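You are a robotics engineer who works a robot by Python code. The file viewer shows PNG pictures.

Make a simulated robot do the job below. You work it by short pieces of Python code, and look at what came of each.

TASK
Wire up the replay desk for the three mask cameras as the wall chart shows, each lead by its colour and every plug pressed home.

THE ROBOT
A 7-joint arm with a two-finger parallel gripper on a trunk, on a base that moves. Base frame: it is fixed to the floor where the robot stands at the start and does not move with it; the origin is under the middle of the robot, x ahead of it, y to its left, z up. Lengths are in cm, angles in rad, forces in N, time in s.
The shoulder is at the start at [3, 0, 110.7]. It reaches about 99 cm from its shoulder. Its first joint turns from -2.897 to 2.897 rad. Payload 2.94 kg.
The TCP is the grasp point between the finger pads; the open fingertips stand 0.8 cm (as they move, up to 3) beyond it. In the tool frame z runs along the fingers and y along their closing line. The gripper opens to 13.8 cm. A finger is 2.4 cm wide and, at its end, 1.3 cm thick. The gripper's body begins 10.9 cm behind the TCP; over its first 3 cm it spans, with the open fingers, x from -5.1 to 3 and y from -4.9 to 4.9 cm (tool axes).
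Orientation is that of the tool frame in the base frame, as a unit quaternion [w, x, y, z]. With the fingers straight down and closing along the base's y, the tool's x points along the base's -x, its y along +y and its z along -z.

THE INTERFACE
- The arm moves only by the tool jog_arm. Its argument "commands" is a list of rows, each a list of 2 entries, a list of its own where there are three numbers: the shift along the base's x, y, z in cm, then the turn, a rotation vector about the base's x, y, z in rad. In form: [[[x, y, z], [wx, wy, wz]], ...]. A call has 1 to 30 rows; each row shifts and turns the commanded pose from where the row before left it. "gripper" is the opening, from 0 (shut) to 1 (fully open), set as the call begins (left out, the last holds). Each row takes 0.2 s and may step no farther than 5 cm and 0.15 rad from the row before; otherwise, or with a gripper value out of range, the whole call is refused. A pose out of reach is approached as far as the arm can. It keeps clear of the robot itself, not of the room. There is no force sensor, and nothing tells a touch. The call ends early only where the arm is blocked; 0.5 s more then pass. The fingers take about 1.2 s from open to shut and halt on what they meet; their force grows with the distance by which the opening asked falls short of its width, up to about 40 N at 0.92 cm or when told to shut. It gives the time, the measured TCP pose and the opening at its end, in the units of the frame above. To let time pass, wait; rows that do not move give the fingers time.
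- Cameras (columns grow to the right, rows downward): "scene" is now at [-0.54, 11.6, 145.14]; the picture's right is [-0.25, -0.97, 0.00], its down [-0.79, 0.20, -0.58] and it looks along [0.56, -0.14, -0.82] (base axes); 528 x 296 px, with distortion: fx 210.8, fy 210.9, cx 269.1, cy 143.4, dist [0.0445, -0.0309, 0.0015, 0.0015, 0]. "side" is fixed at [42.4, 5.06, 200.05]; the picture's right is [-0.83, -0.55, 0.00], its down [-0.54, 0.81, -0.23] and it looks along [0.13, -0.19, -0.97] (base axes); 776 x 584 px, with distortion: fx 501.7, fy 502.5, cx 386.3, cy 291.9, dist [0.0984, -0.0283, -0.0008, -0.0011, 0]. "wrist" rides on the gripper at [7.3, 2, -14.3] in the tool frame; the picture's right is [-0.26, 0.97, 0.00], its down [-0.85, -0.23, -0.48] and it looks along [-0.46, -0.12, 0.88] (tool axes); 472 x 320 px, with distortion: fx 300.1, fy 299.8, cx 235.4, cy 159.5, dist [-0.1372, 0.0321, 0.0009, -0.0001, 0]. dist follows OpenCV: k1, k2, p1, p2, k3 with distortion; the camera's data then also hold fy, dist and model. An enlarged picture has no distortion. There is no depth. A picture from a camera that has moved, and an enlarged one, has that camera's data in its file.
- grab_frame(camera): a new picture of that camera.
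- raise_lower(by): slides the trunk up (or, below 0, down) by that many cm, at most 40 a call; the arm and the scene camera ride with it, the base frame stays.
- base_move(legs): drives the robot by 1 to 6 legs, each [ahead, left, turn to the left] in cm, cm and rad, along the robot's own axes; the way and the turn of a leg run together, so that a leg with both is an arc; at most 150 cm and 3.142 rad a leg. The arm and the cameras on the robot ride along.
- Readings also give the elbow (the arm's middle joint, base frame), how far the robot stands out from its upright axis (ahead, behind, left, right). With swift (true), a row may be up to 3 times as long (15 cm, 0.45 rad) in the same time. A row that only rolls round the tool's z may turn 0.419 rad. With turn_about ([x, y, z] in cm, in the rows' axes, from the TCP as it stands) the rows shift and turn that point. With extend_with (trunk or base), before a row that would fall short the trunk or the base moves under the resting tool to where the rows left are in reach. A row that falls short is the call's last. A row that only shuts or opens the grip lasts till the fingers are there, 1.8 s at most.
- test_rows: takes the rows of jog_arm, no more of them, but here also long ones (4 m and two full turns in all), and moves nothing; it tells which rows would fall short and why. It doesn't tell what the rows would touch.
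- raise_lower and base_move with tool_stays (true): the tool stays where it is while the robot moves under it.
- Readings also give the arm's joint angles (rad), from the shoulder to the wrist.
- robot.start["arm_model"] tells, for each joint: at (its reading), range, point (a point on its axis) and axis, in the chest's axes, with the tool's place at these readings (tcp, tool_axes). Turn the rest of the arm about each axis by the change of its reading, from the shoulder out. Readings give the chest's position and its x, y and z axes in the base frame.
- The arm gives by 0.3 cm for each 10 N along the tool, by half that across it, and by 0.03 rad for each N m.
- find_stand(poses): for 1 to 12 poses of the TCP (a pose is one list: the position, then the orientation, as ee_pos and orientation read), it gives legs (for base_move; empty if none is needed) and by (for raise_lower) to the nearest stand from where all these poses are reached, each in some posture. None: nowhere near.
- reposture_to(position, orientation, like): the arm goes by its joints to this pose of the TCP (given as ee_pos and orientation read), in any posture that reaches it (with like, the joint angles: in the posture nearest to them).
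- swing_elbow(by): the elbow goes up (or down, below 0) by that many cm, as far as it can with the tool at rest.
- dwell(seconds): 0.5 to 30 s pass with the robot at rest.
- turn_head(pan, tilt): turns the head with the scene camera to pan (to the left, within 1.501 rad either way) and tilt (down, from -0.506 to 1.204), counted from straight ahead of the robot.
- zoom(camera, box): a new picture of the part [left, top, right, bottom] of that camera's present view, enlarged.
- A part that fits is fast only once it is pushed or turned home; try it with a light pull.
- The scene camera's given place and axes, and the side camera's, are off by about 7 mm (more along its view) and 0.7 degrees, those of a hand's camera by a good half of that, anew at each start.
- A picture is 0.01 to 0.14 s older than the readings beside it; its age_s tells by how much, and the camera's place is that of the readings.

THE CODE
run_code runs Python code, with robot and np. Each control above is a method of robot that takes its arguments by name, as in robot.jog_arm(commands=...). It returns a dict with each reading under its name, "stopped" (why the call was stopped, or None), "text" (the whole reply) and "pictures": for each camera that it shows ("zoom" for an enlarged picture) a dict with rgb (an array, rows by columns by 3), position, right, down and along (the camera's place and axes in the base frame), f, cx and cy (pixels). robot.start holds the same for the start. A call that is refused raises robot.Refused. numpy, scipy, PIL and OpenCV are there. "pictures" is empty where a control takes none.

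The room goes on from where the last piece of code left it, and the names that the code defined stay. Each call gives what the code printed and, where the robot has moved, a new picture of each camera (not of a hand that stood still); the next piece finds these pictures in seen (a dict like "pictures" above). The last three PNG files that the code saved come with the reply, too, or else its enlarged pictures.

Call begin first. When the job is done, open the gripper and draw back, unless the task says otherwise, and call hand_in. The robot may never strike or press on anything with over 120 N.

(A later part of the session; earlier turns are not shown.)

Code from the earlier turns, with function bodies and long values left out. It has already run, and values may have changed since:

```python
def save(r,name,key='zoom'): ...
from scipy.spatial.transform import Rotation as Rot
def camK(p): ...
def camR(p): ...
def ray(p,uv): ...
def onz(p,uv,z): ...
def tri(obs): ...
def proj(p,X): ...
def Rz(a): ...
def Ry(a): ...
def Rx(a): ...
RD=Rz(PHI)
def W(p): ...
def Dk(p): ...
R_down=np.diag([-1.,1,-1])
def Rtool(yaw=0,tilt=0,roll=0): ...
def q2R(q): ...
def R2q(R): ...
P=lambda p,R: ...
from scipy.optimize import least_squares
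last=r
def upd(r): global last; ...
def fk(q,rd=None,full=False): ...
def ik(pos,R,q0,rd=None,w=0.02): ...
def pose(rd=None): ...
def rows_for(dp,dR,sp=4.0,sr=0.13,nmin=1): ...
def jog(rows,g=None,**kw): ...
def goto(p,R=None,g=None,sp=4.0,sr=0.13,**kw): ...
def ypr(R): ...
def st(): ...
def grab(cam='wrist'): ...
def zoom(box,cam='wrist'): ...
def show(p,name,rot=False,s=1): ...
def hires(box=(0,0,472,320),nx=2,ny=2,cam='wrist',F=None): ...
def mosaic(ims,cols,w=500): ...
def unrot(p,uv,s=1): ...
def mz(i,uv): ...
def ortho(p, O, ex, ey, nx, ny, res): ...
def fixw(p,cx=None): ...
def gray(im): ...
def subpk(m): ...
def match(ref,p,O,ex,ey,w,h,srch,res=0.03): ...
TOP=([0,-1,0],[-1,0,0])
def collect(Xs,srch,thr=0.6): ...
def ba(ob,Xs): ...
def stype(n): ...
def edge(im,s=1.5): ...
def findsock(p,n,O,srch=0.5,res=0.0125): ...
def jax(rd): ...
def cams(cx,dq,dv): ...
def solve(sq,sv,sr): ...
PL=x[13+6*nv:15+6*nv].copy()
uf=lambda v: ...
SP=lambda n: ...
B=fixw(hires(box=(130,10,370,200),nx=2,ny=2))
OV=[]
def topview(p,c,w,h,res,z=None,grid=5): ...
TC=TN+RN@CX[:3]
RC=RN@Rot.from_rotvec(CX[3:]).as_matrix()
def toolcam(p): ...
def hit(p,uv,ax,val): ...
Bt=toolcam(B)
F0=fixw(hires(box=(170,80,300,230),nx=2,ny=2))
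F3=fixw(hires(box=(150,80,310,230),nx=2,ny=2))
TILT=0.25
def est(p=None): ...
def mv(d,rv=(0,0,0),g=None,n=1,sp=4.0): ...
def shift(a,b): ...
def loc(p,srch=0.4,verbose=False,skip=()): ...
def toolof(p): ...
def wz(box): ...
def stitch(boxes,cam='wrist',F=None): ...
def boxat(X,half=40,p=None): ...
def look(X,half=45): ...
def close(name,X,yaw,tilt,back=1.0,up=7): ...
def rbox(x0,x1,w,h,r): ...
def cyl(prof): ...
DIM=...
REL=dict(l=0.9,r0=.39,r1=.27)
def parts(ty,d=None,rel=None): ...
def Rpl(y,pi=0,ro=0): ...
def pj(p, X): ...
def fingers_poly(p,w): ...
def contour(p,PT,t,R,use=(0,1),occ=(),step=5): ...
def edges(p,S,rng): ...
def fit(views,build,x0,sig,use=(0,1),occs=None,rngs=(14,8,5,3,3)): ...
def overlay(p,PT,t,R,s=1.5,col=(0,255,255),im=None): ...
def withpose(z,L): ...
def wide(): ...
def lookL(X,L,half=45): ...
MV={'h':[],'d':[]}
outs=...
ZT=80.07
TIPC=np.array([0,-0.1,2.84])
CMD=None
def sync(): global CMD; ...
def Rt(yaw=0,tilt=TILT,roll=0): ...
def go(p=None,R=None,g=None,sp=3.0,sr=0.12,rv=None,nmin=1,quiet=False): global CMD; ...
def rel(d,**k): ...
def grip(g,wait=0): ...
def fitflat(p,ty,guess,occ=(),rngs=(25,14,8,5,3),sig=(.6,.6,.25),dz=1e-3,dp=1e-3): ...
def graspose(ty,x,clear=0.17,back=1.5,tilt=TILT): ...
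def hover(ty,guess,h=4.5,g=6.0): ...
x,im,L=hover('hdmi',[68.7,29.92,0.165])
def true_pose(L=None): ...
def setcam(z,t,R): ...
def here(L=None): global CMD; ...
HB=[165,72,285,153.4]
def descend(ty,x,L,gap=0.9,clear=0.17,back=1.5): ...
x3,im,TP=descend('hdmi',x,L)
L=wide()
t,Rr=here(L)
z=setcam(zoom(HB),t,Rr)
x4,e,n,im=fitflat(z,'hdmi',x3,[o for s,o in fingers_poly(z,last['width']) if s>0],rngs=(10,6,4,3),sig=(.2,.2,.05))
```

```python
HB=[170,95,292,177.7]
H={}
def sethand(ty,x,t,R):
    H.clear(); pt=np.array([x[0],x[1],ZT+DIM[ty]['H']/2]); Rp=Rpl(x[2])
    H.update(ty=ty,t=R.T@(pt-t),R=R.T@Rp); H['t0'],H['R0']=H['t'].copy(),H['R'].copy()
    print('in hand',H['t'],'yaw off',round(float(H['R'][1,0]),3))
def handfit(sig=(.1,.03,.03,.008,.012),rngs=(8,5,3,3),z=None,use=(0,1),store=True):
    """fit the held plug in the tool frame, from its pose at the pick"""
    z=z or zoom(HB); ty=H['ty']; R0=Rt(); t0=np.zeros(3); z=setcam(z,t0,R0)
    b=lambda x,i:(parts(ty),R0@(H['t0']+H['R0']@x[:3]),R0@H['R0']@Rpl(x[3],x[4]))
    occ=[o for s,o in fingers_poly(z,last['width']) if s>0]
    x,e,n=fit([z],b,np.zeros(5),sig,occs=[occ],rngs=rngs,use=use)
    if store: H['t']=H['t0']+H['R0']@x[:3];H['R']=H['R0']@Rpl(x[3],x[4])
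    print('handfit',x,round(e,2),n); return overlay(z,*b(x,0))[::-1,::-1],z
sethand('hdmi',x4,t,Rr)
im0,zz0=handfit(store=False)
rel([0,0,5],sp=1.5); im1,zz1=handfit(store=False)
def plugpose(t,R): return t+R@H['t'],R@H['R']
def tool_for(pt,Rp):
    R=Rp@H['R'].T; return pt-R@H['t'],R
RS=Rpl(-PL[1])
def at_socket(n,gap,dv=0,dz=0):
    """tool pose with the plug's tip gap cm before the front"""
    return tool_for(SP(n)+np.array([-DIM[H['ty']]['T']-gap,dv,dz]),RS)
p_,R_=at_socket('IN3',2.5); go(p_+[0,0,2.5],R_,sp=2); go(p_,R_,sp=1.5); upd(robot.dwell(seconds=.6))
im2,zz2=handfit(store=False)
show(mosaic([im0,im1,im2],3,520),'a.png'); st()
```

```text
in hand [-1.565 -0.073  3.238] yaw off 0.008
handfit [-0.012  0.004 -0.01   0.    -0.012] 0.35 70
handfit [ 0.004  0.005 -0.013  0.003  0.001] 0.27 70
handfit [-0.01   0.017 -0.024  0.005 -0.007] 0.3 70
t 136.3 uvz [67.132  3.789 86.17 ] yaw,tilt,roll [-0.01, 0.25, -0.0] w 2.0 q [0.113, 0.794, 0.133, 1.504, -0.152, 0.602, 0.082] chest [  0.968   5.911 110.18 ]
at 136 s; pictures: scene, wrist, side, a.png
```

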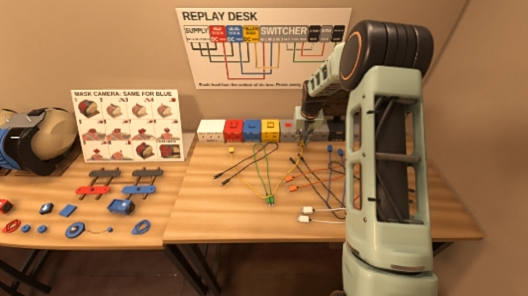

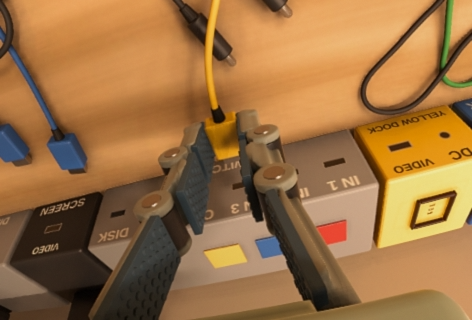

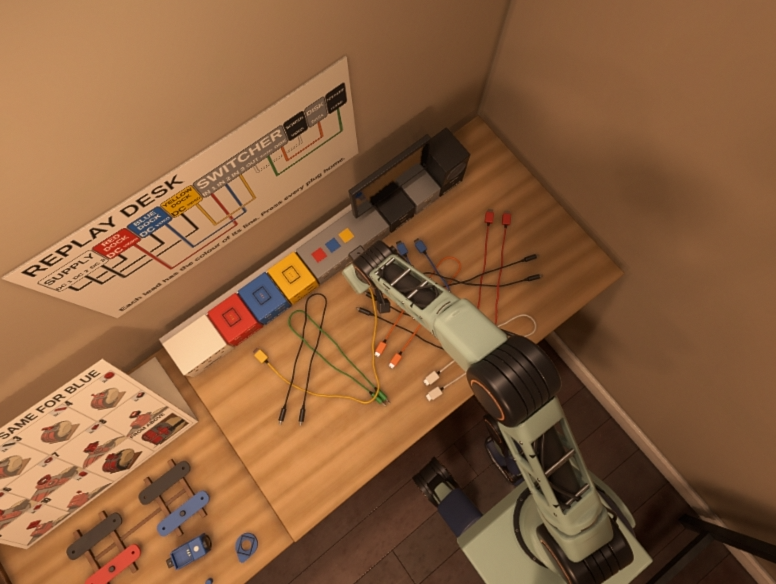

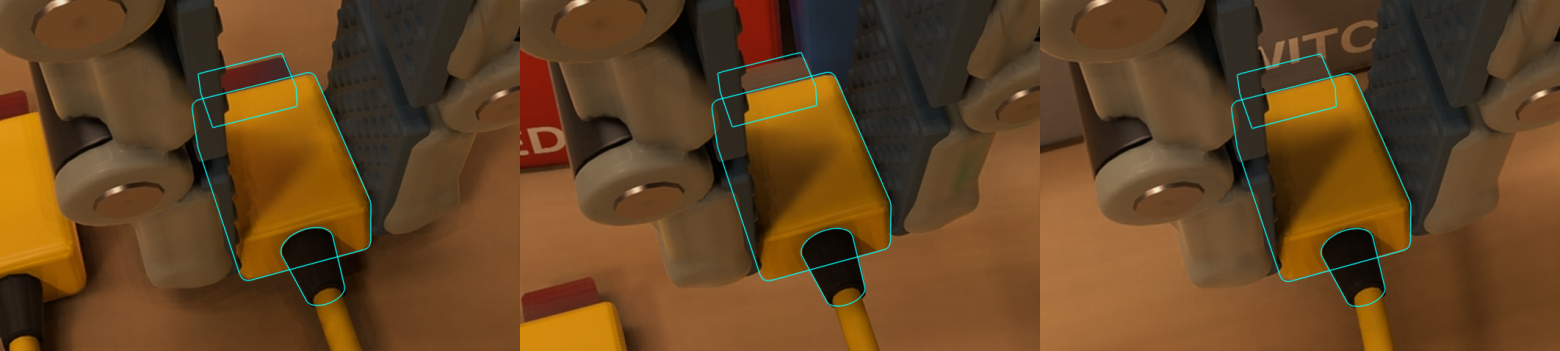

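```python
def tiperr(n,L=None):
    L=L or wide(); t,R=true_pose(L); pt,Rp=plugpose(t,R); tip=pt+Rp[:,0]*DIM[H['ty']]['T']
    a=Rot.from_matrix(Rp@RS.T).as_rotvec()
    return tip-SP(n),a,L,(t,R)
def align(n,gaps=(1.4,0.8,0.45,0.15),dv=0,dz=0):
    global CMD
    for g in gaps:
        e,a,L,(t,R)=tiperr(n); print(' tip',e,'ang',a,'n',L['n']); CMD=[t,R]
        go(*at_socket(n,g,dv,dz)); upd(robot.dwell(seconds=.5))
    e,a,L,(t,R)=tiperr(n); print(' tip',e,'ang',a,'n',L['n']); CMD=[t,R]
    return e
def feed(n,steps,stop=0.16):
    e,a,L,TP=tiperr(n); c=e[0]
    for d in steps:
        jog(rows_for(W([d,0,0]),[0,0,0])); c+=d; e,a,L,TP=tiperr(n)
        print(' cmd %.2f'%c,'tip',e,'lag %.2f'%(c-e[0]),'ang',a,'w',last['width'],last['stopped'])
        if c-e[0]>stop or last['stopped']: break
    return e,c
e=align('IN3'); im0,_=handfit(store=False)
e,c=feed('IN3',[.25,.25,.25]); im1,_=handfit(store=False)
show(mosaic([im0,im1],2,700),'a.png')
```

```text
tip [-2.413  0.177  0.033] ang [0.003 0.002 0.   ] n 38
 tip [-1.421  0.001  0.076] ang [0.003 0.002 0.   ] n 37
 tip [-0.874 -0.012  0.024] ang [0.003 0.002 0.   ] n 35
 tip [-0.426 -0.137  0.001] ang [-0.006 -0.005  0.   ] n 36
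 tip [-0.246  0.08  -0.037] ang [0.003 0.004 0.   ] n 37
handfit [-0.01   0.006 -0.023  0.002 -0.004] 0.35 70
 cmd 0.00 tip [-0.001  0.009  0.104] lag 0.01 ang [ 0.003  0.003 -0.   ] w 2.0 None
 cmd 0.25 tip [0.108 0.009 0.101] lag 0.15 ang [0.003 0.004 0.   ] w 2.0 None
 cmd 0.50 tip [0.253 0.046 0.106] lag 0.25 ang [ 0.002  0.007 -0.001] w 2.0 None
handfit [-0.012  0.004 -0.023  0.001 -0.004] 0.36 70
at 143 s; pictures: scene, wrist, side, a.png
```

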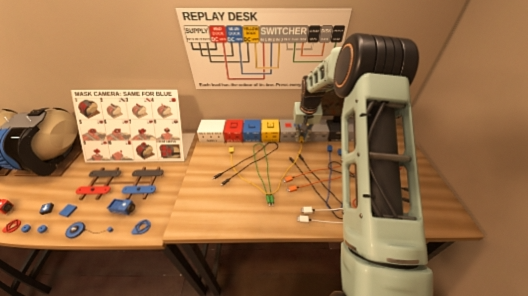

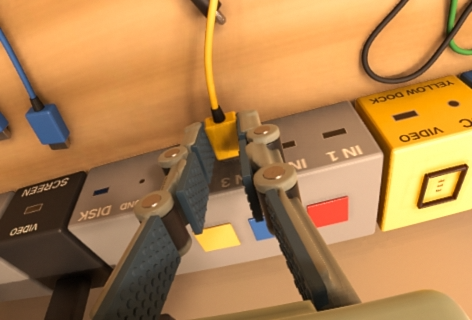

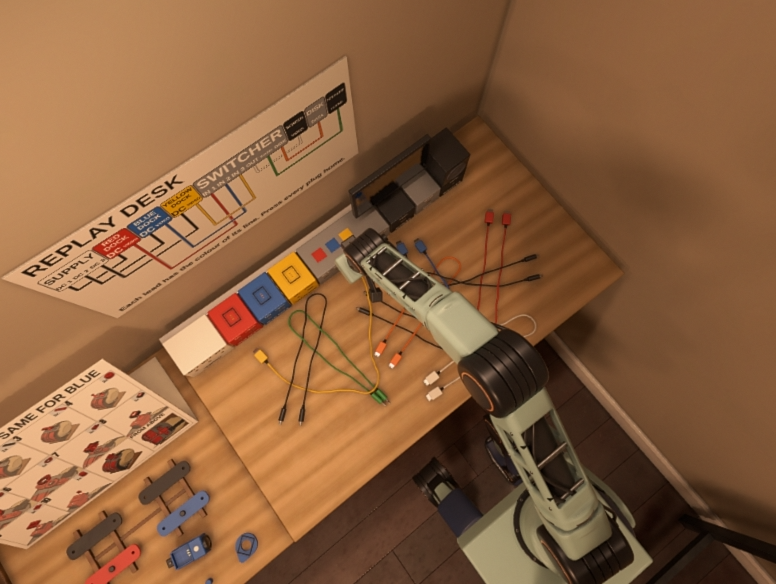

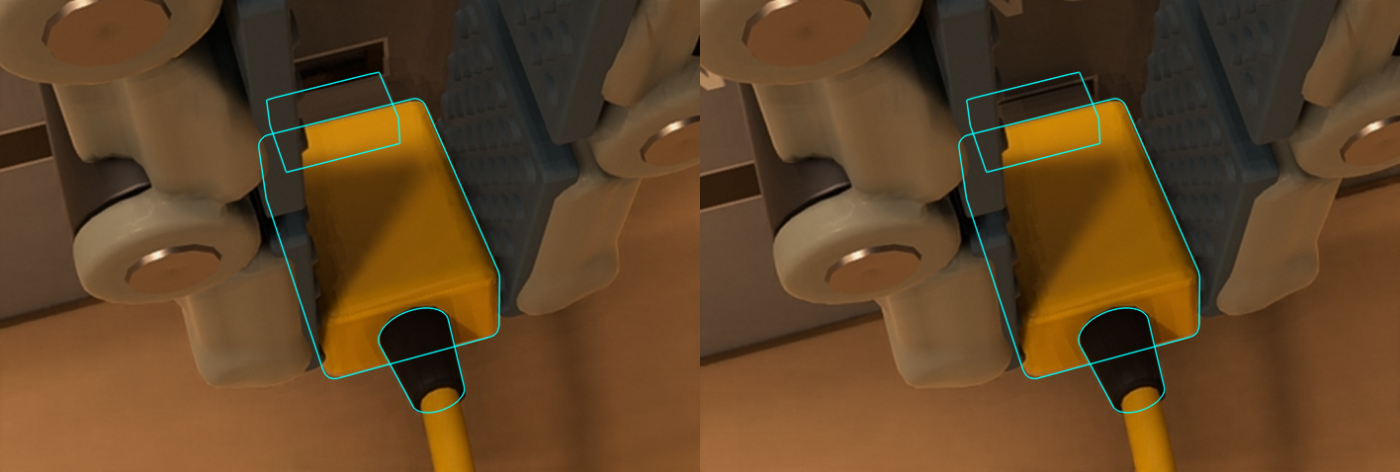

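```python
c=0.5
for d in [[.2,0,-.08],[.22,0,0],[.22,0,0],[.22,0,0]]:
    jog(rows_for(W(d),[0,0,0])); c+=d[0]; e,a,L,TP=tiperr('IN3')
    print(' cmd %.2f'%c,'tip',e,'lag %.2f'%(c-e[0]),'ang',a,'w',last['width'],last['stopped'])
    if c-e[0]>.42 or last['stopped']: break
im1,_=handfit(store=False); show(im1,'a.png')
```

```text
cmd 0.70 tip [0.362 0.048 0.104] lag 0.34 ang [ 0.001  0.01  -0.002] w 2.0 None
 cmd 0.92 tip [0.463 0.047 0.099] lag 0.46 ang [ 0.001  0.012 -0.002] w 2.0 None
handfit [-0.014  0.003 -0.021  0.001 -0.005] 0.36 70
at 144 s; pictures: scene, wrist, side, a.png
```

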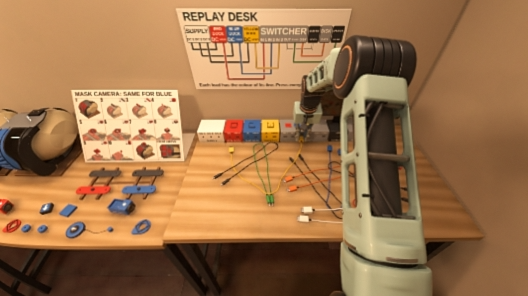

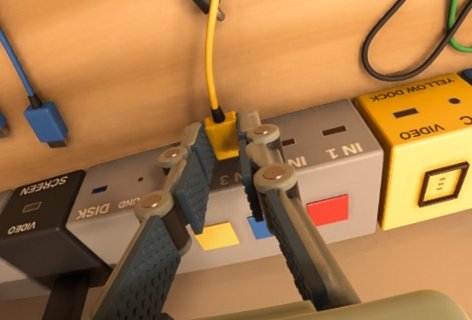

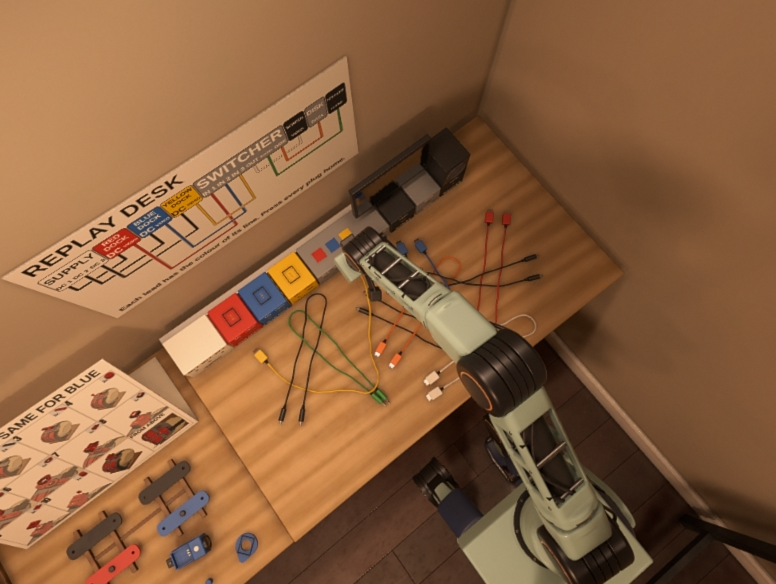

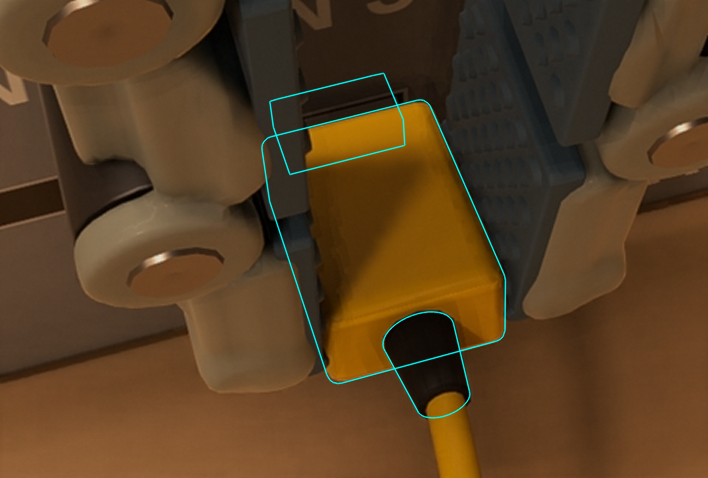

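```python
def step(n,d):
    global c
    jog(rows_for(W(d),[0,0,0])); c+=d[0]; e,a,L,TP=tiperr(n)
    print(' cmd %.2f'%c,'tip',e,'lag %.2f'%(c-e[0]),'ang',a,'w',last['width'],'dx',L.get('dx'),'ee-loc',Dk(pose()[0])-TP[0],last['stopped']); return e
step('IN3',[0,0,0]); upd(robot.dwell(seconds=1.5)); step('IN3',[0,0,0]); step('IN3',[-.25,0,0]); step('IN3',[-.25,0,0]);step('IN3',[0,0,-.15])
show(zoom([195,135,265,182]),'a.png',True,2)
```

```text
cmd 0.92 tip [0.471 0.047 0.099] lag 0.45 ang [ 0.001  0.012 -0.002] w 2.0 dx [-0.035 -0.055  0.093] ee-loc [0.013 0.049 0.006] None
 cmd 0.92 tip [0.472 0.048 0.098] lag 0.45 ang [ 0.001  0.012 -0.002] w 2.0 dx [-0.04  -0.058  0.096] ee-loc [0.011 0.048 0.006] None
 cmd 0.67 tip [0.474 0.048 0.101] lag 0.20 ang [ 0.001  0.006 -0.002] w 2.0 dx [ 0.035 -0.053 -0.037] ee-loc [0.005 0.051 0.003] None
 cmd 0.42 tip [0.472 0.048 0.101] lag -0.05 ang [ 0.001  0.001 -0.001] w 2.0 dx [ 0.042  0.066 -0.099] ee-loc [0.01  0.048 0.008] None
 cmd 0.42 tip [0.472 0.048 0.101] lag -0.05 ang [ 0.001 -0.001 -0.001] w 2.0 dx [ 0.038  0.065 -0.1  ] ee-loc [0.007 0.045 0.005] None
at 147 s; pictures: scene, wrist, side, a.png
```

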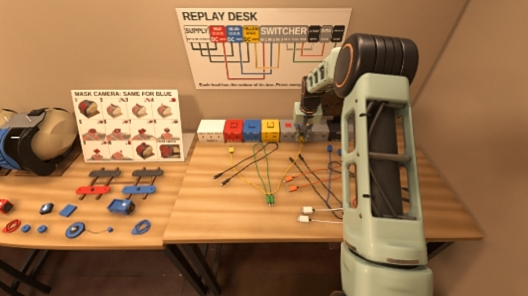

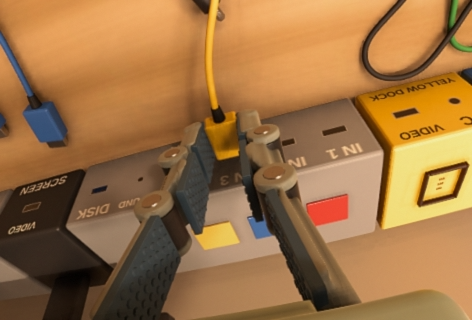

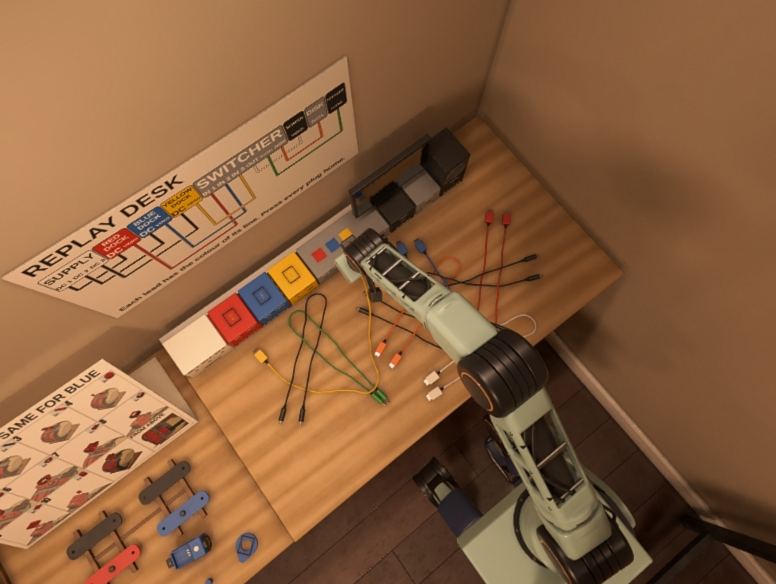

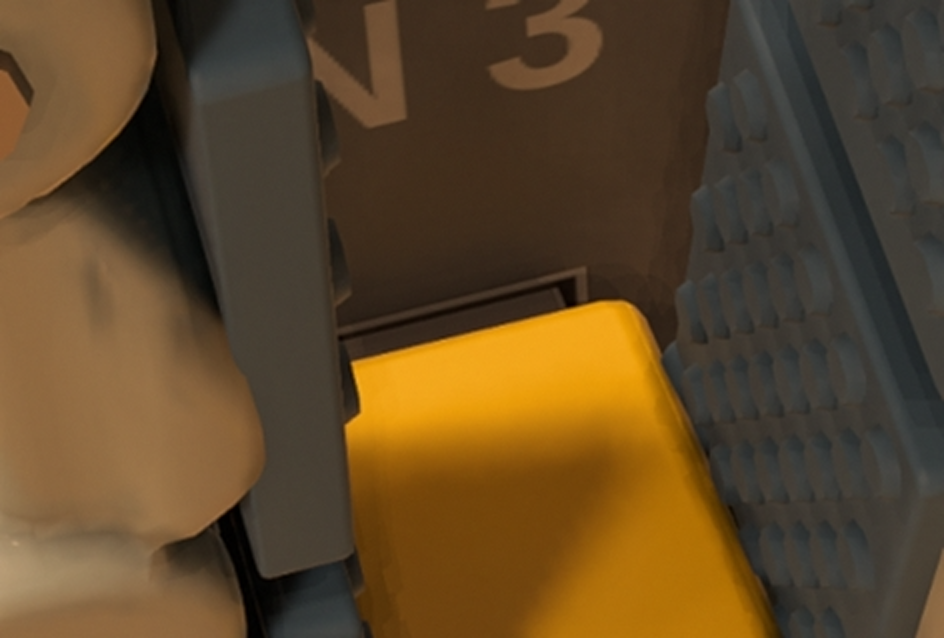

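```python
for d in [[.25,0,.1],[.25,0,0],[.2,0,0],[.2,0,0],[.2,0,0],[.2,0,0]]:
    e=step('IN3',d)
    if c-e[0]>.62 or last['stopped']: break
im1,_=handfit(store=False); show(im1,'a.png')
```

```text
cmd 0.67 tip [0.473 0.048 0.102] lag 0.20 ang [ 0.001  0.003 -0.001] w 2.0 dx [0.07  0.109 0.051] ee-loc [0.014 0.052 0.013] None
 cmd 0.92 tip [0.477 0.048 0.097] lag 0.44 ang [ 0.002  0.011 -0.001] w 2.0 dx [-0.019 -0.165 -0.025] ee-loc [0.012 0.043 0.009] None
 cmd 1.12 tip [0.773 0.044 0.088] lag 0.35 ang [ 0.001  0.012 -0.001] w 2.0 dx [-0.082  0.047  0.009] ee-loc [ 0.041 -0.046 -0.002] None
 cmd 1.32 tip [0.875 0.044 0.082] lag 0.44 ang [ 0.001  0.012 -0.002] w 2.0 dx [-0.02   0.071 -0.097] ee-loc [ 0.066 -0.015 -0.056] None
 cmd 1.52 tip [0.879 0.045 0.082] lag 0.64 ang [0.002 0.014 0.001] w 2.0 dx [ 0.042  0.062 -0.04 ] ee-loc [ 0.068 -0.013 -0.052] None
handfit [-0.018  0.002 -0.018  0.001 -0.005] 0.31 70
at 149 s; pictures: scene, wrist, side, a.png
```

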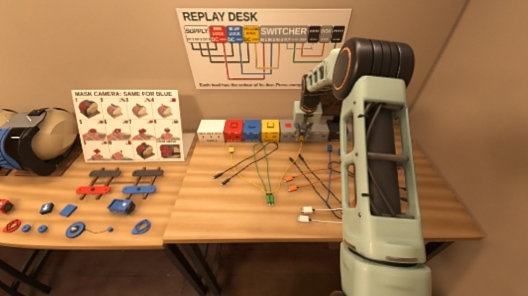

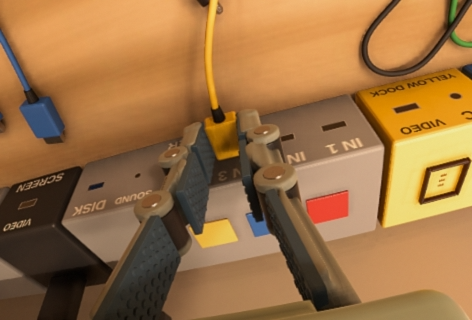

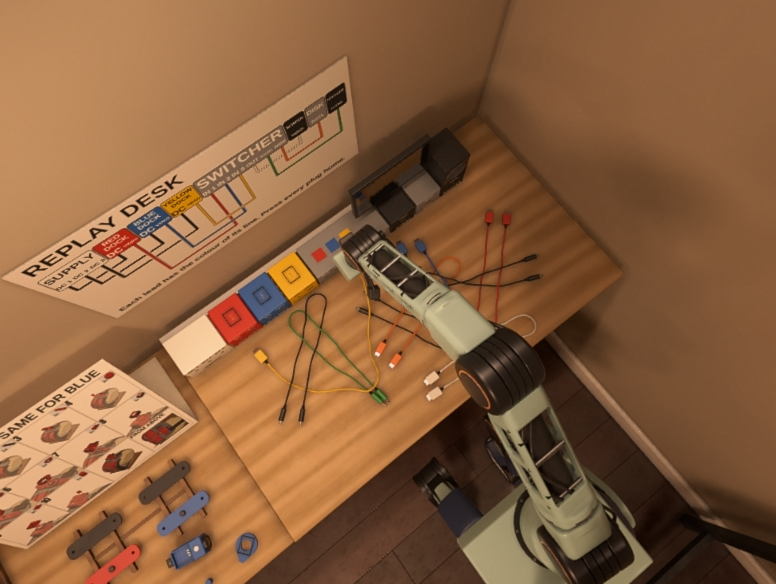

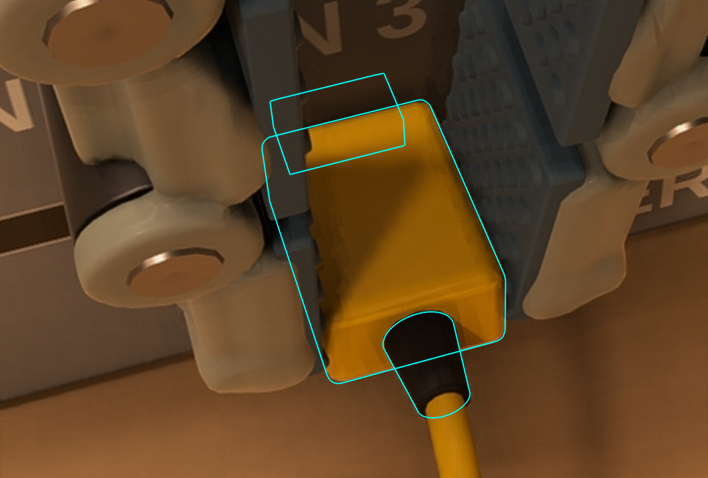

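```python
step('IN3',[-.64,0,0]); step('IN3',[-.2,0,0]); e=step('IN3',[.2,0,0])
print(grip(2.5,0.3)); L=wide(); here(L)
Rr=CMD[1]; rel(-Rr[:,2]*3.0,sp=1.0); rel([0,0,2],g=6)
def inspect(n,ty,L=None,half=42):
    L=L or wide(); z=lookL(SP(n)-[1.2,0,0],L,half)
    b=lambda x,i:(parts(ty),SP(n)+x[:3],RS@Rpl(x[3],x[4]))
    x,e,k=fit([z],b,np.zeros(5),[.5,.04,.005,.02,.01],occs=[[o for s,o in fingers_poly(z,last['width'])]],rngs=(12,8,5,3))
    print(n,'body front vs face',x,round(e,2),k); return overlay(z,*b(x,0))[::-1,::-1],z
go([69.5,3.0,92],Rt(0,0.0),g=7); upd(robot.dwell(seconds=.6))
im,z=inspect('IN3','hdmi'); show(mosaic([im,z['rgb'][::-1,::-1]],2,708),'a.png')
```

```text
cmd 0.88 tip [0.881 0.045 0.091] lag -0.00 ang [ 0.001 -0.001 -0.001] w 2.0 dx [0.022 0.021 0.008] ee-loc [ 0.063 -0.014 -0.054] None
 cmd 0.68 tip [0.88  0.045 0.093] lag -0.20 ang [ 0.001 -0.005 -0.002] w 2.0 dx [ 0.024 -0.104  0.075] ee-loc [ 0.063 -0.012 -0.053] None
 cmd 0.88 tip [0.88  0.046 0.092] lag -0.00 ang [ 0.    -0.005 -0.002] w 2.0 dx [ 0.002 -0.104  0.059] ee-loc [ 0.063 -0.014 -0.052] None
Traceback (most recent call last):
  File "code36", line 3, in <module>
    print(grip(2.5,0.3)); L=wide(); here(L)
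          ~~~~^^^^^^^^^
  File "code29", line 25, in grip
    if wait: upd(robot.dwell(seconds=wait))
                 ~~~~~~~~~~~^^^^^^^^^^^^^^
Refused: 0.3 is not a number from 0.5 to 30
at 151 s; pictures: scene, wrist, side, 715_zoom.png, 716_zoom.png, 717_zoom.png
```

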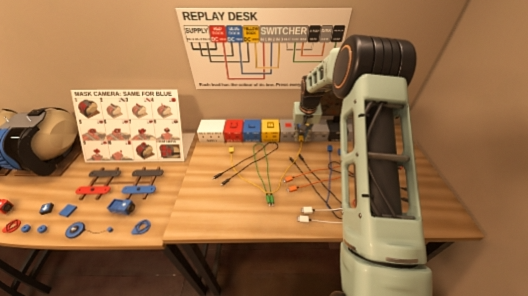

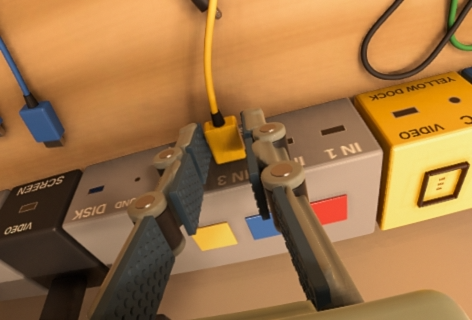

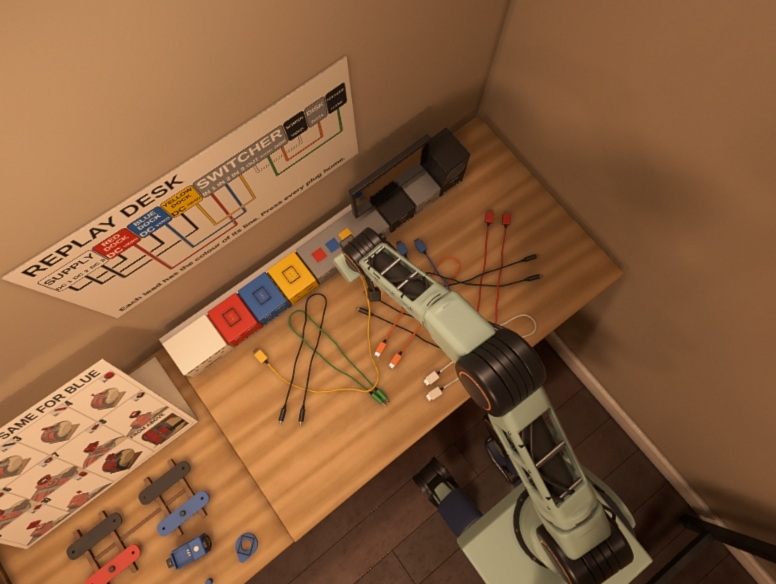

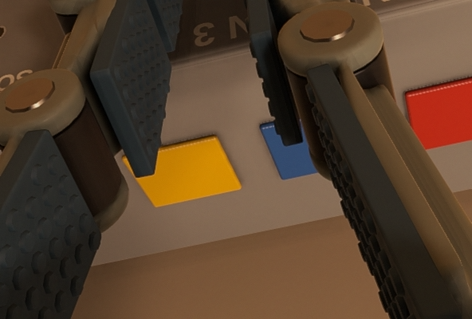

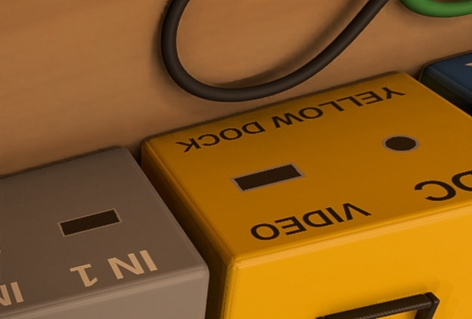

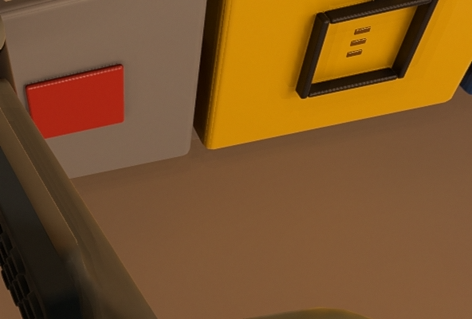

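```python
def grip(g,wait=0):
    jog([[[0,0,0],[0,0,0]]],np.clip(g/13.8,0,1))
    if wait: upd(robot.dwell(seconds=max(.5,wait)))
    return last['width']
L=wide(); here(L)
Rr=CMD[1]; rel(-Rr[:,2]*3.0,sp=1.0); rel([0,0,2],g=6)
def inspect(n,ty,L=None,half=42):
    L=L or wide(); z=lookL(SP(n)-[1.2,0,0],L,half)
    b=lambda x,i:(parts(ty),SP(n)+x[:3],RS@Rpl(x[3],x[4]))
    x,e,k=fit([z],b,np.zeros(5),[.5,.04,.005,.02,.01],occs=[[o for s,o in fingers_poly(z,last['width'])]],rngs=(12,8,5,3))
    print(n,'body front vs face',x,round(e,2),k); return overlay(z,*b(x,0))[::-1,::-1],z
go([67,3.0,93],Rt(0,0.1),g=7); upd(robot.dwell(seconds=.6))
im,z=inspect('IN3','hdmi')
go([66,6,94],Rt(-1.2,0.1),g=7); upd(robot.dwell(seconds=.6))
im2,z2=inspect('IN3','hdmi')
show(mosaic([im,z2['rgb'][::-1,::-1]],2,708),'a.png')
```

```text
IN3 body front vs face [-0.001  0.039  0.001 -0.013 -0.006] 0.39 114
IN3 body front vs face [-0.022  0.013  0.    -0.003 -0.004] 0.23 68
at 158 s; pictures: scene, wrist, side, a.png
```

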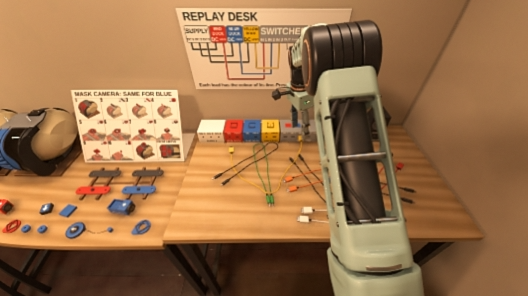

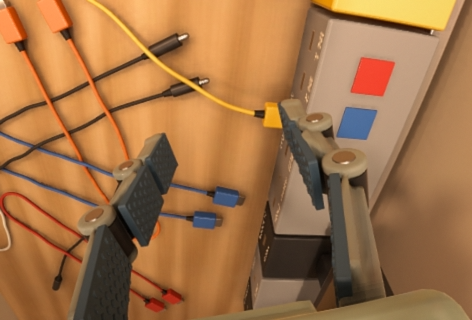

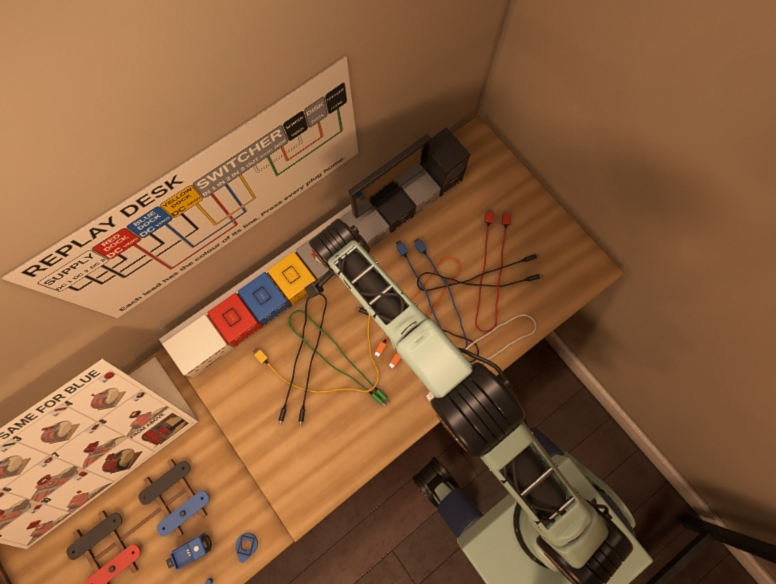

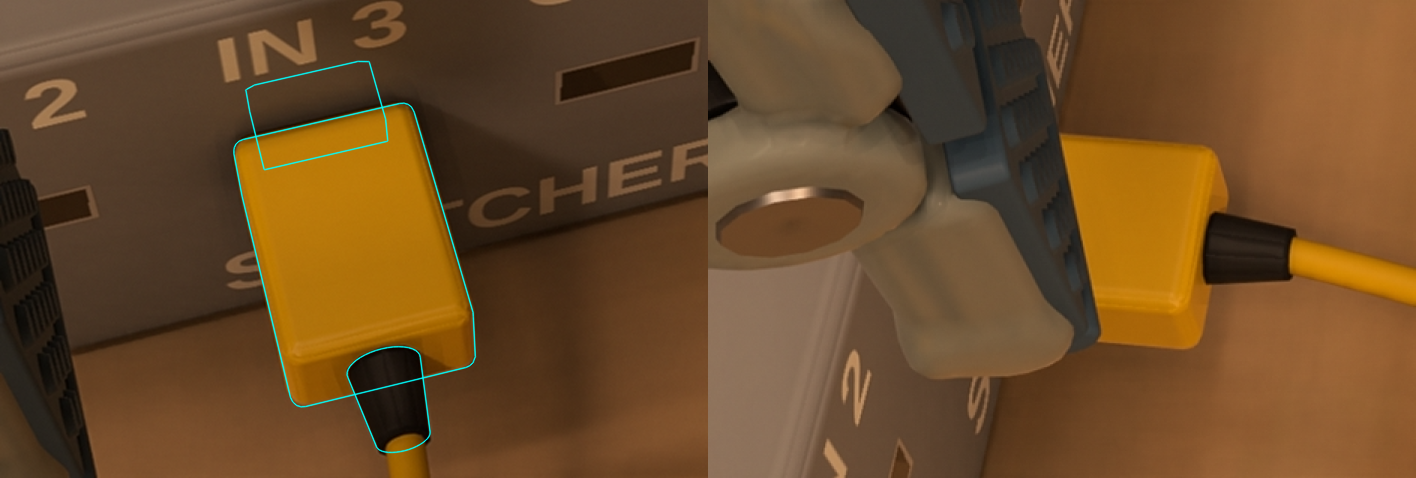

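```python
def park():
    if CMD[0][2]<92: go([CMD[0][0]-2,CMD[0][1],95])
    y=ypr(RD@CMD[1])[0]
    if abs(y)>1.3: go([45,CMD[0][1]*.5,102],Rt(y/2,0),sp=4.5,sr=.14)
    go([28,-16,106],Rt(0,0),sp=4.5,sr=.14)
park(); st()
SD=hires(box=(160,120,640,540),nx=2,ny=2,cam='side')
pts=[(61,-31.5,2),(58,-34.3,2),(46.6,-32.3,2),(42.3,-29.6,2),(68,-8.8,1),(65.6,-12.9,1),(38.5,5.1,1),(47,9.3,1),(51.5,10.4,1),(67.5,33.7,0),(53.4,37.3,0),(50.4,33.8,0)]
Xs=[];U=[]
for u,v,i in pts:
    O=np.array([u,v,80.9]); uv,sc=match(OV[i],SD,O,*TOP,5,5,2.5,res=0.06)
    o,d=ray(OV[i],proj(OV[i],W(O))[0])
    print(u,v,round(sc,2),Dk(onz(SD,uv,80.9))-O)
    if sc>0.5: Xs.append(W(O));U.append(uv)
Xs=np.array(Xs);U=np.array(U)
s=least_squares(lambda x:np.r_[(proj(fixw(SD,x),Xs)-U).ravel(),x[:3]/.7,x[3:]/.012],np.zeros(6),loss='soft_l1');SX=s.x;print(SX,np.abs(s.fun[:-6]).mean())
def overview(name='a.png',c=(53,2),w=98,h=48,res=.065):
    global SD
    SD=fixw(hires(box=(160,120,640,540),nx=3,ny=3,cam='side'),SX); im=topview(SD,c,w,h,res,z=ZT+.6); show(im,name)
overview()
```

```text
t 160.3 uvz [ 28.203 -15.885 105.67 ] yaw,tilt,roll [-0.001, 0.005, 0.005] w 7.0 q [0.468, -0.096, -0.244, 2.157, -0.019, 1.079, -0.71] chest [  0.98    5.937 110.27 ]
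61 -31.5 0.93 [-0.786  0.284  0.   ]
58 -34.3 0.95 [-0.796  0.235  0.   ]
46.6 -32.3 0.96 [-0.879  0.172  0.   ]
42.3 -29.6 0.95 [-0.905  0.224  0.   ]
68 -8.8 0.92 [-0.682  0.245  0.   ]
65.6 -12.9 0.91 [-0.68   0.202  0.   ]
38.5 5.1 0.59 [-0.794  0.178  0.   ]
47 9.3 0.9 [-0.755  0.21   0.   ]
51.5 10.4 0.89 [-0.729  0.23   0.   ]
67.5 33.7 0.94 [-0.891  0.486  0.   ]
53.4 37.3 0.95 [-0.835  0.313  0.   ]
50.4 33.8 0.96 [-0.834  0.416  0.   ]
[-0.326 -0.     0.507  0.006  0.     0.001] 0.5960421029442079
at 160 s; pictures: scene, wrist, side, a.png
```

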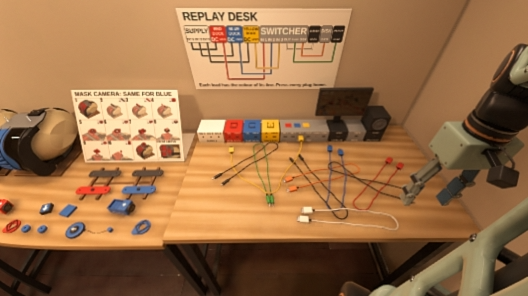

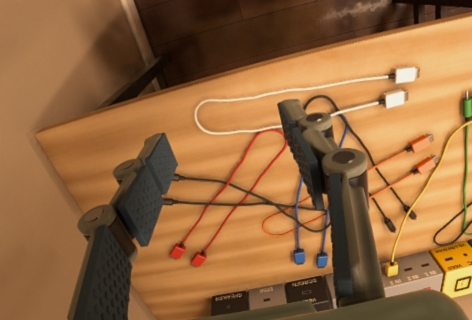

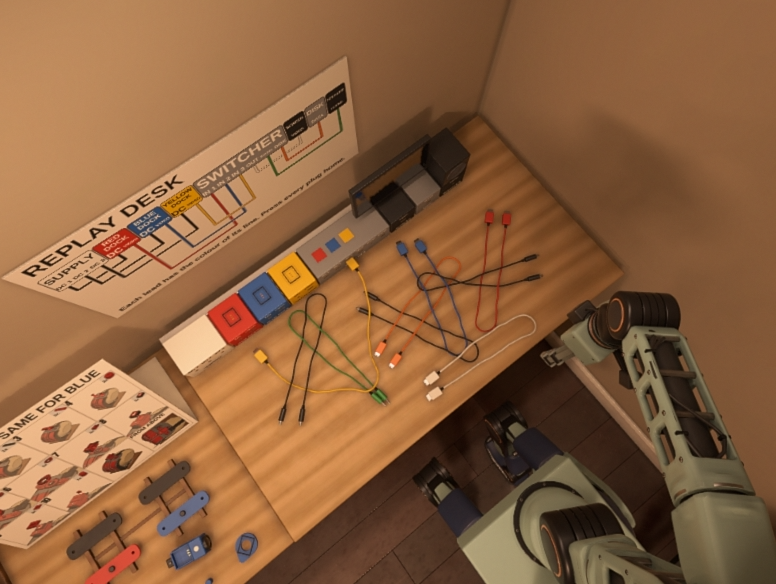

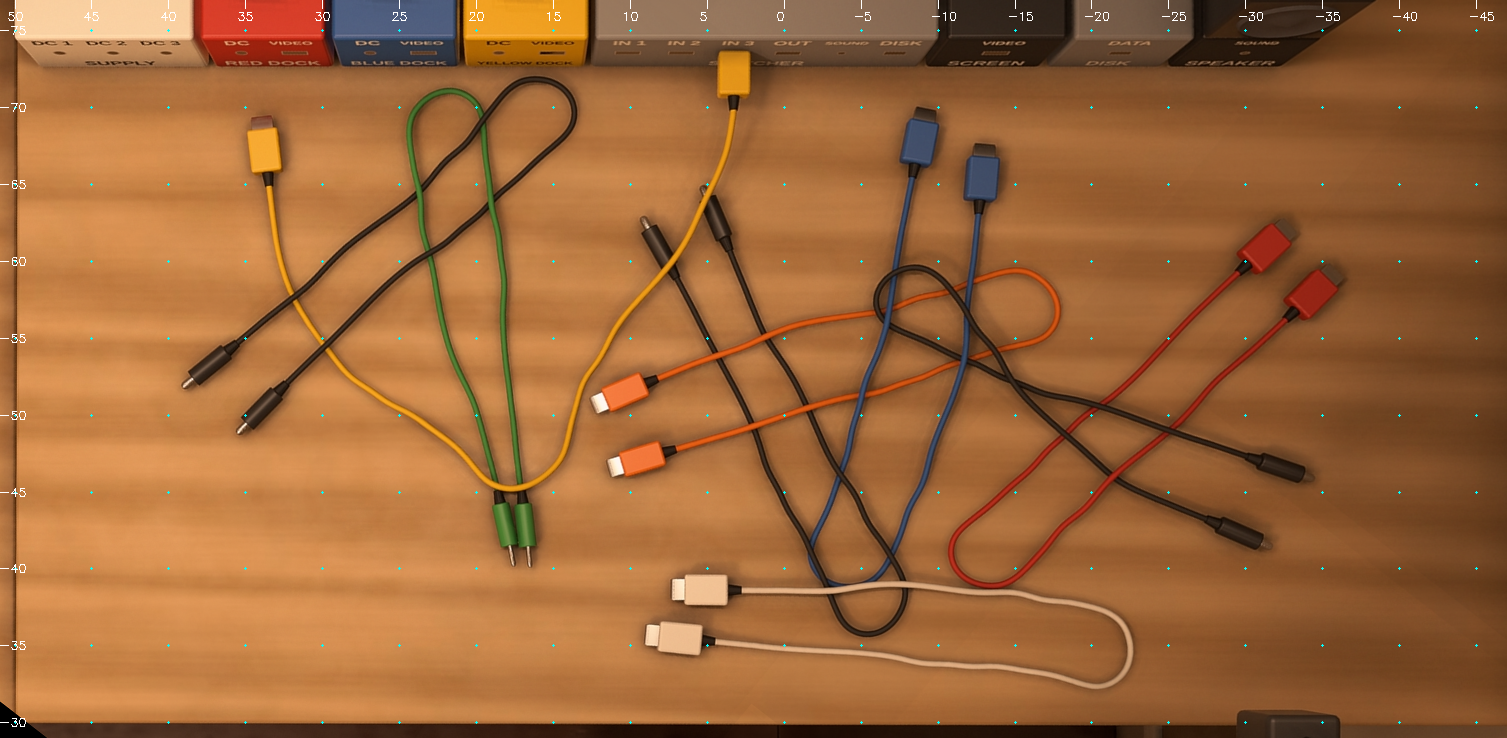

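```python
def cable_grab(u,v,yaw,g=2.0,clear=0.08,show_=True):
    R=Rt(yaw,0.0); c=np.array([u,v,ZT+clear]); p=c-R@TIPC
    go([p[0],p[1],max(CMD[0][2]-8,92)],R,g=g,sp=4); go(p+[0,0,2.5],R); upd(robot.dwell(seconds=.6))
    L=wide(); t,Rr=here(L); z=setcam(zoom([150,40,310,150]),t,Rr)
    return p,R,topview(z,(u,v),8,8,.016,z=ZT+.2,grid=1)
p_,R_,im=cable_grab(55,18.2,0.0); show(im,'a.png'); st()
```

```text
t 165.2 uvz [55.117 18.316 85.42 ] yaw,tilt,roll [0.001, 0.005, 0.005] w 1.94 q [-0.134, 0.71, 0.152, 1.672, -0.138, 0.764, 0.339] chest [  0.961   5.93  110.23 ]
at 165 s; pictures: scene, wrist, side, a.png
```

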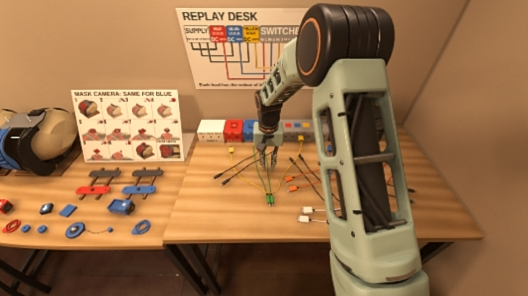

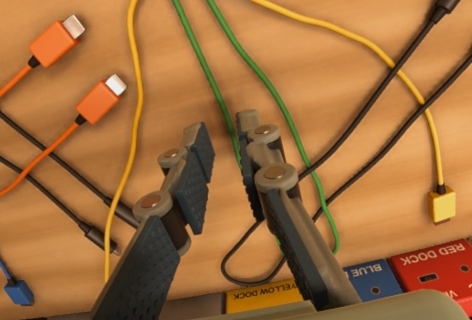

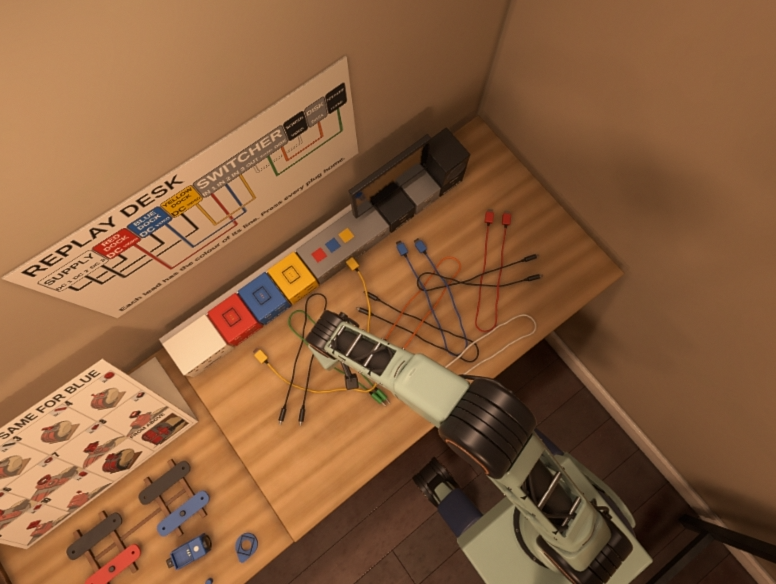

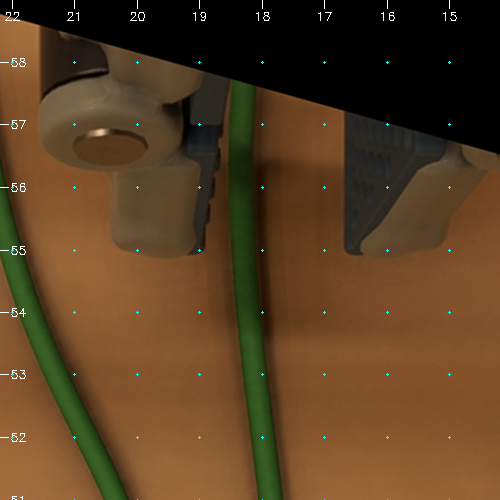

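```python
go(p_+[0,.1,0],R_,sp=.8); upd(robot.dwell(seconds=.5)); L=wide(); t,Rr=here(L); print(t-p_)
print(grip(0,.5))
rel([0,0,1.5],sp=.8); rel([9,0,2.5],sp=1.0); st()
def snap(name='a.png',box=(200,230,440,460),cam='side'):
    z=zoom(box,cam); show(z,name); return z
snap(); snap('b.png',(200,110,330,220),'scene')
```

```text
[0.05  0.19  0.075]
0.0
t 171.1 uvz [63.807 18.372 87.09 ] yaw,tilt,roll [-0.001, 0.001, -0.004] w 0.0 q [-0.136, 0.885, 0.141, 1.267, -0.134, 0.997, 0.29] chest [  0.965   5.921 110.23 ]
at 171 s; pictures: scene, wrist, side, a.png, b.png
```

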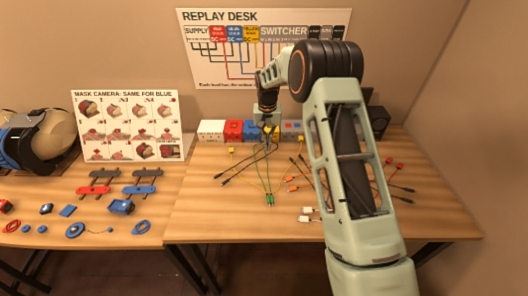

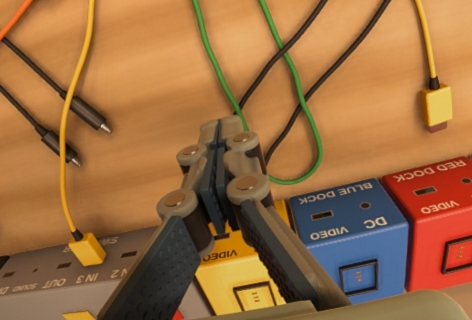

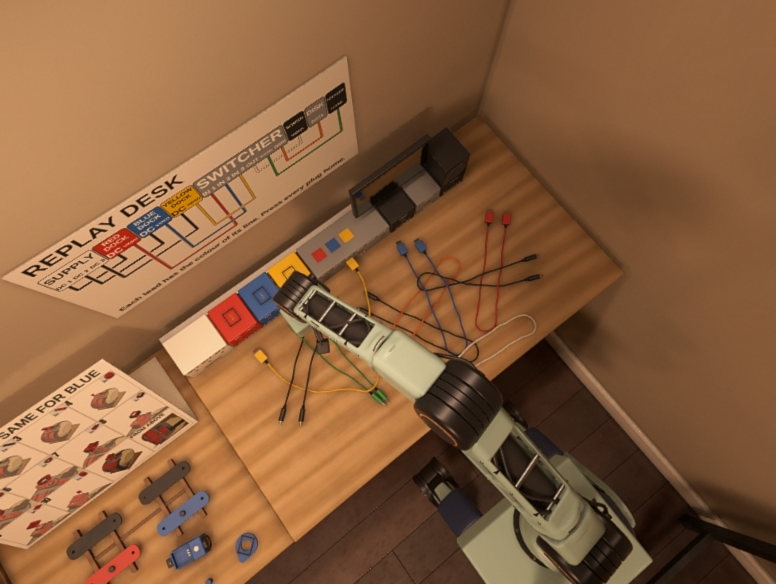

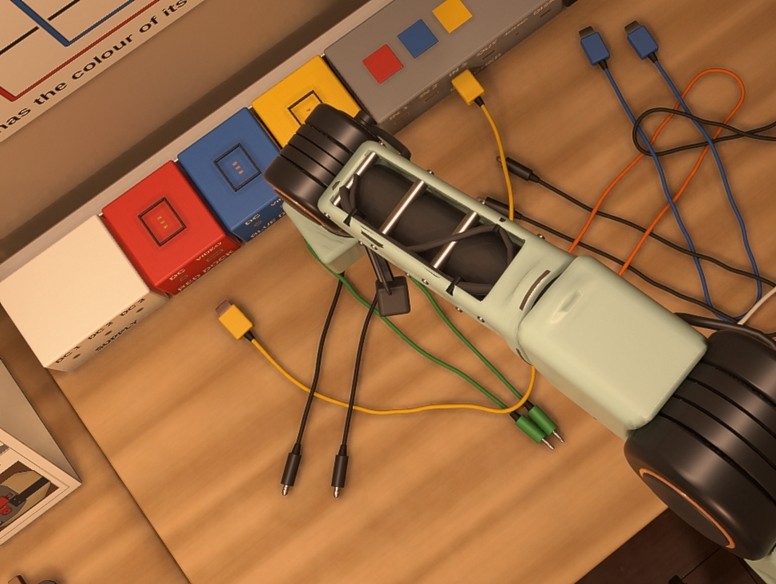

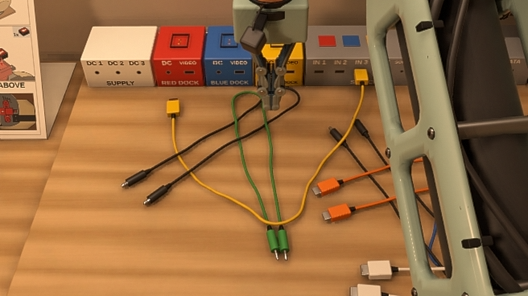

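```python
print(hit(toolcam(F3),unrot(F3,(537,430)),0,1.2),hit(toolcam(F0),unrot(F0,(425,450)),0,1.2),hit(Bt,unrot(B,(585,241)),0,1.2))
p_,R_,im=cable_grab(55,18.3,0.0); 
go(p_+[0,0,.5],R_,sp=.8); upd(robot.dwell(seconds=.5)); L=wide(); t,Rr=here(L); print(t-p_)
go(p_+[0,0,-.04],R_,sp=.8); upd(robot.dwell(seconds=.5)); L=wide(); t,Rr=here(L); print(t-p_)
z1=zoom([180,85,280,153]); print(grip(0,.5)); z2=zoom([180,85,280,153])
show(im,'a.png'); show(mosaic([z1['rgb'][::-1,::-1],z2['rgb'][::-1,::-1]],2,700),'b.png')
```

```text
[ 1.2   -1.716  2.715] [ 1.2   -0.085  2.424] [ 1.2   -1.165  2.612]
[-0.087  0.028  0.446]
[ 0.059 -0.107 -0.001]
0.13
at 178 s; pictures: scene, wrist, side, a.png, b.png
```

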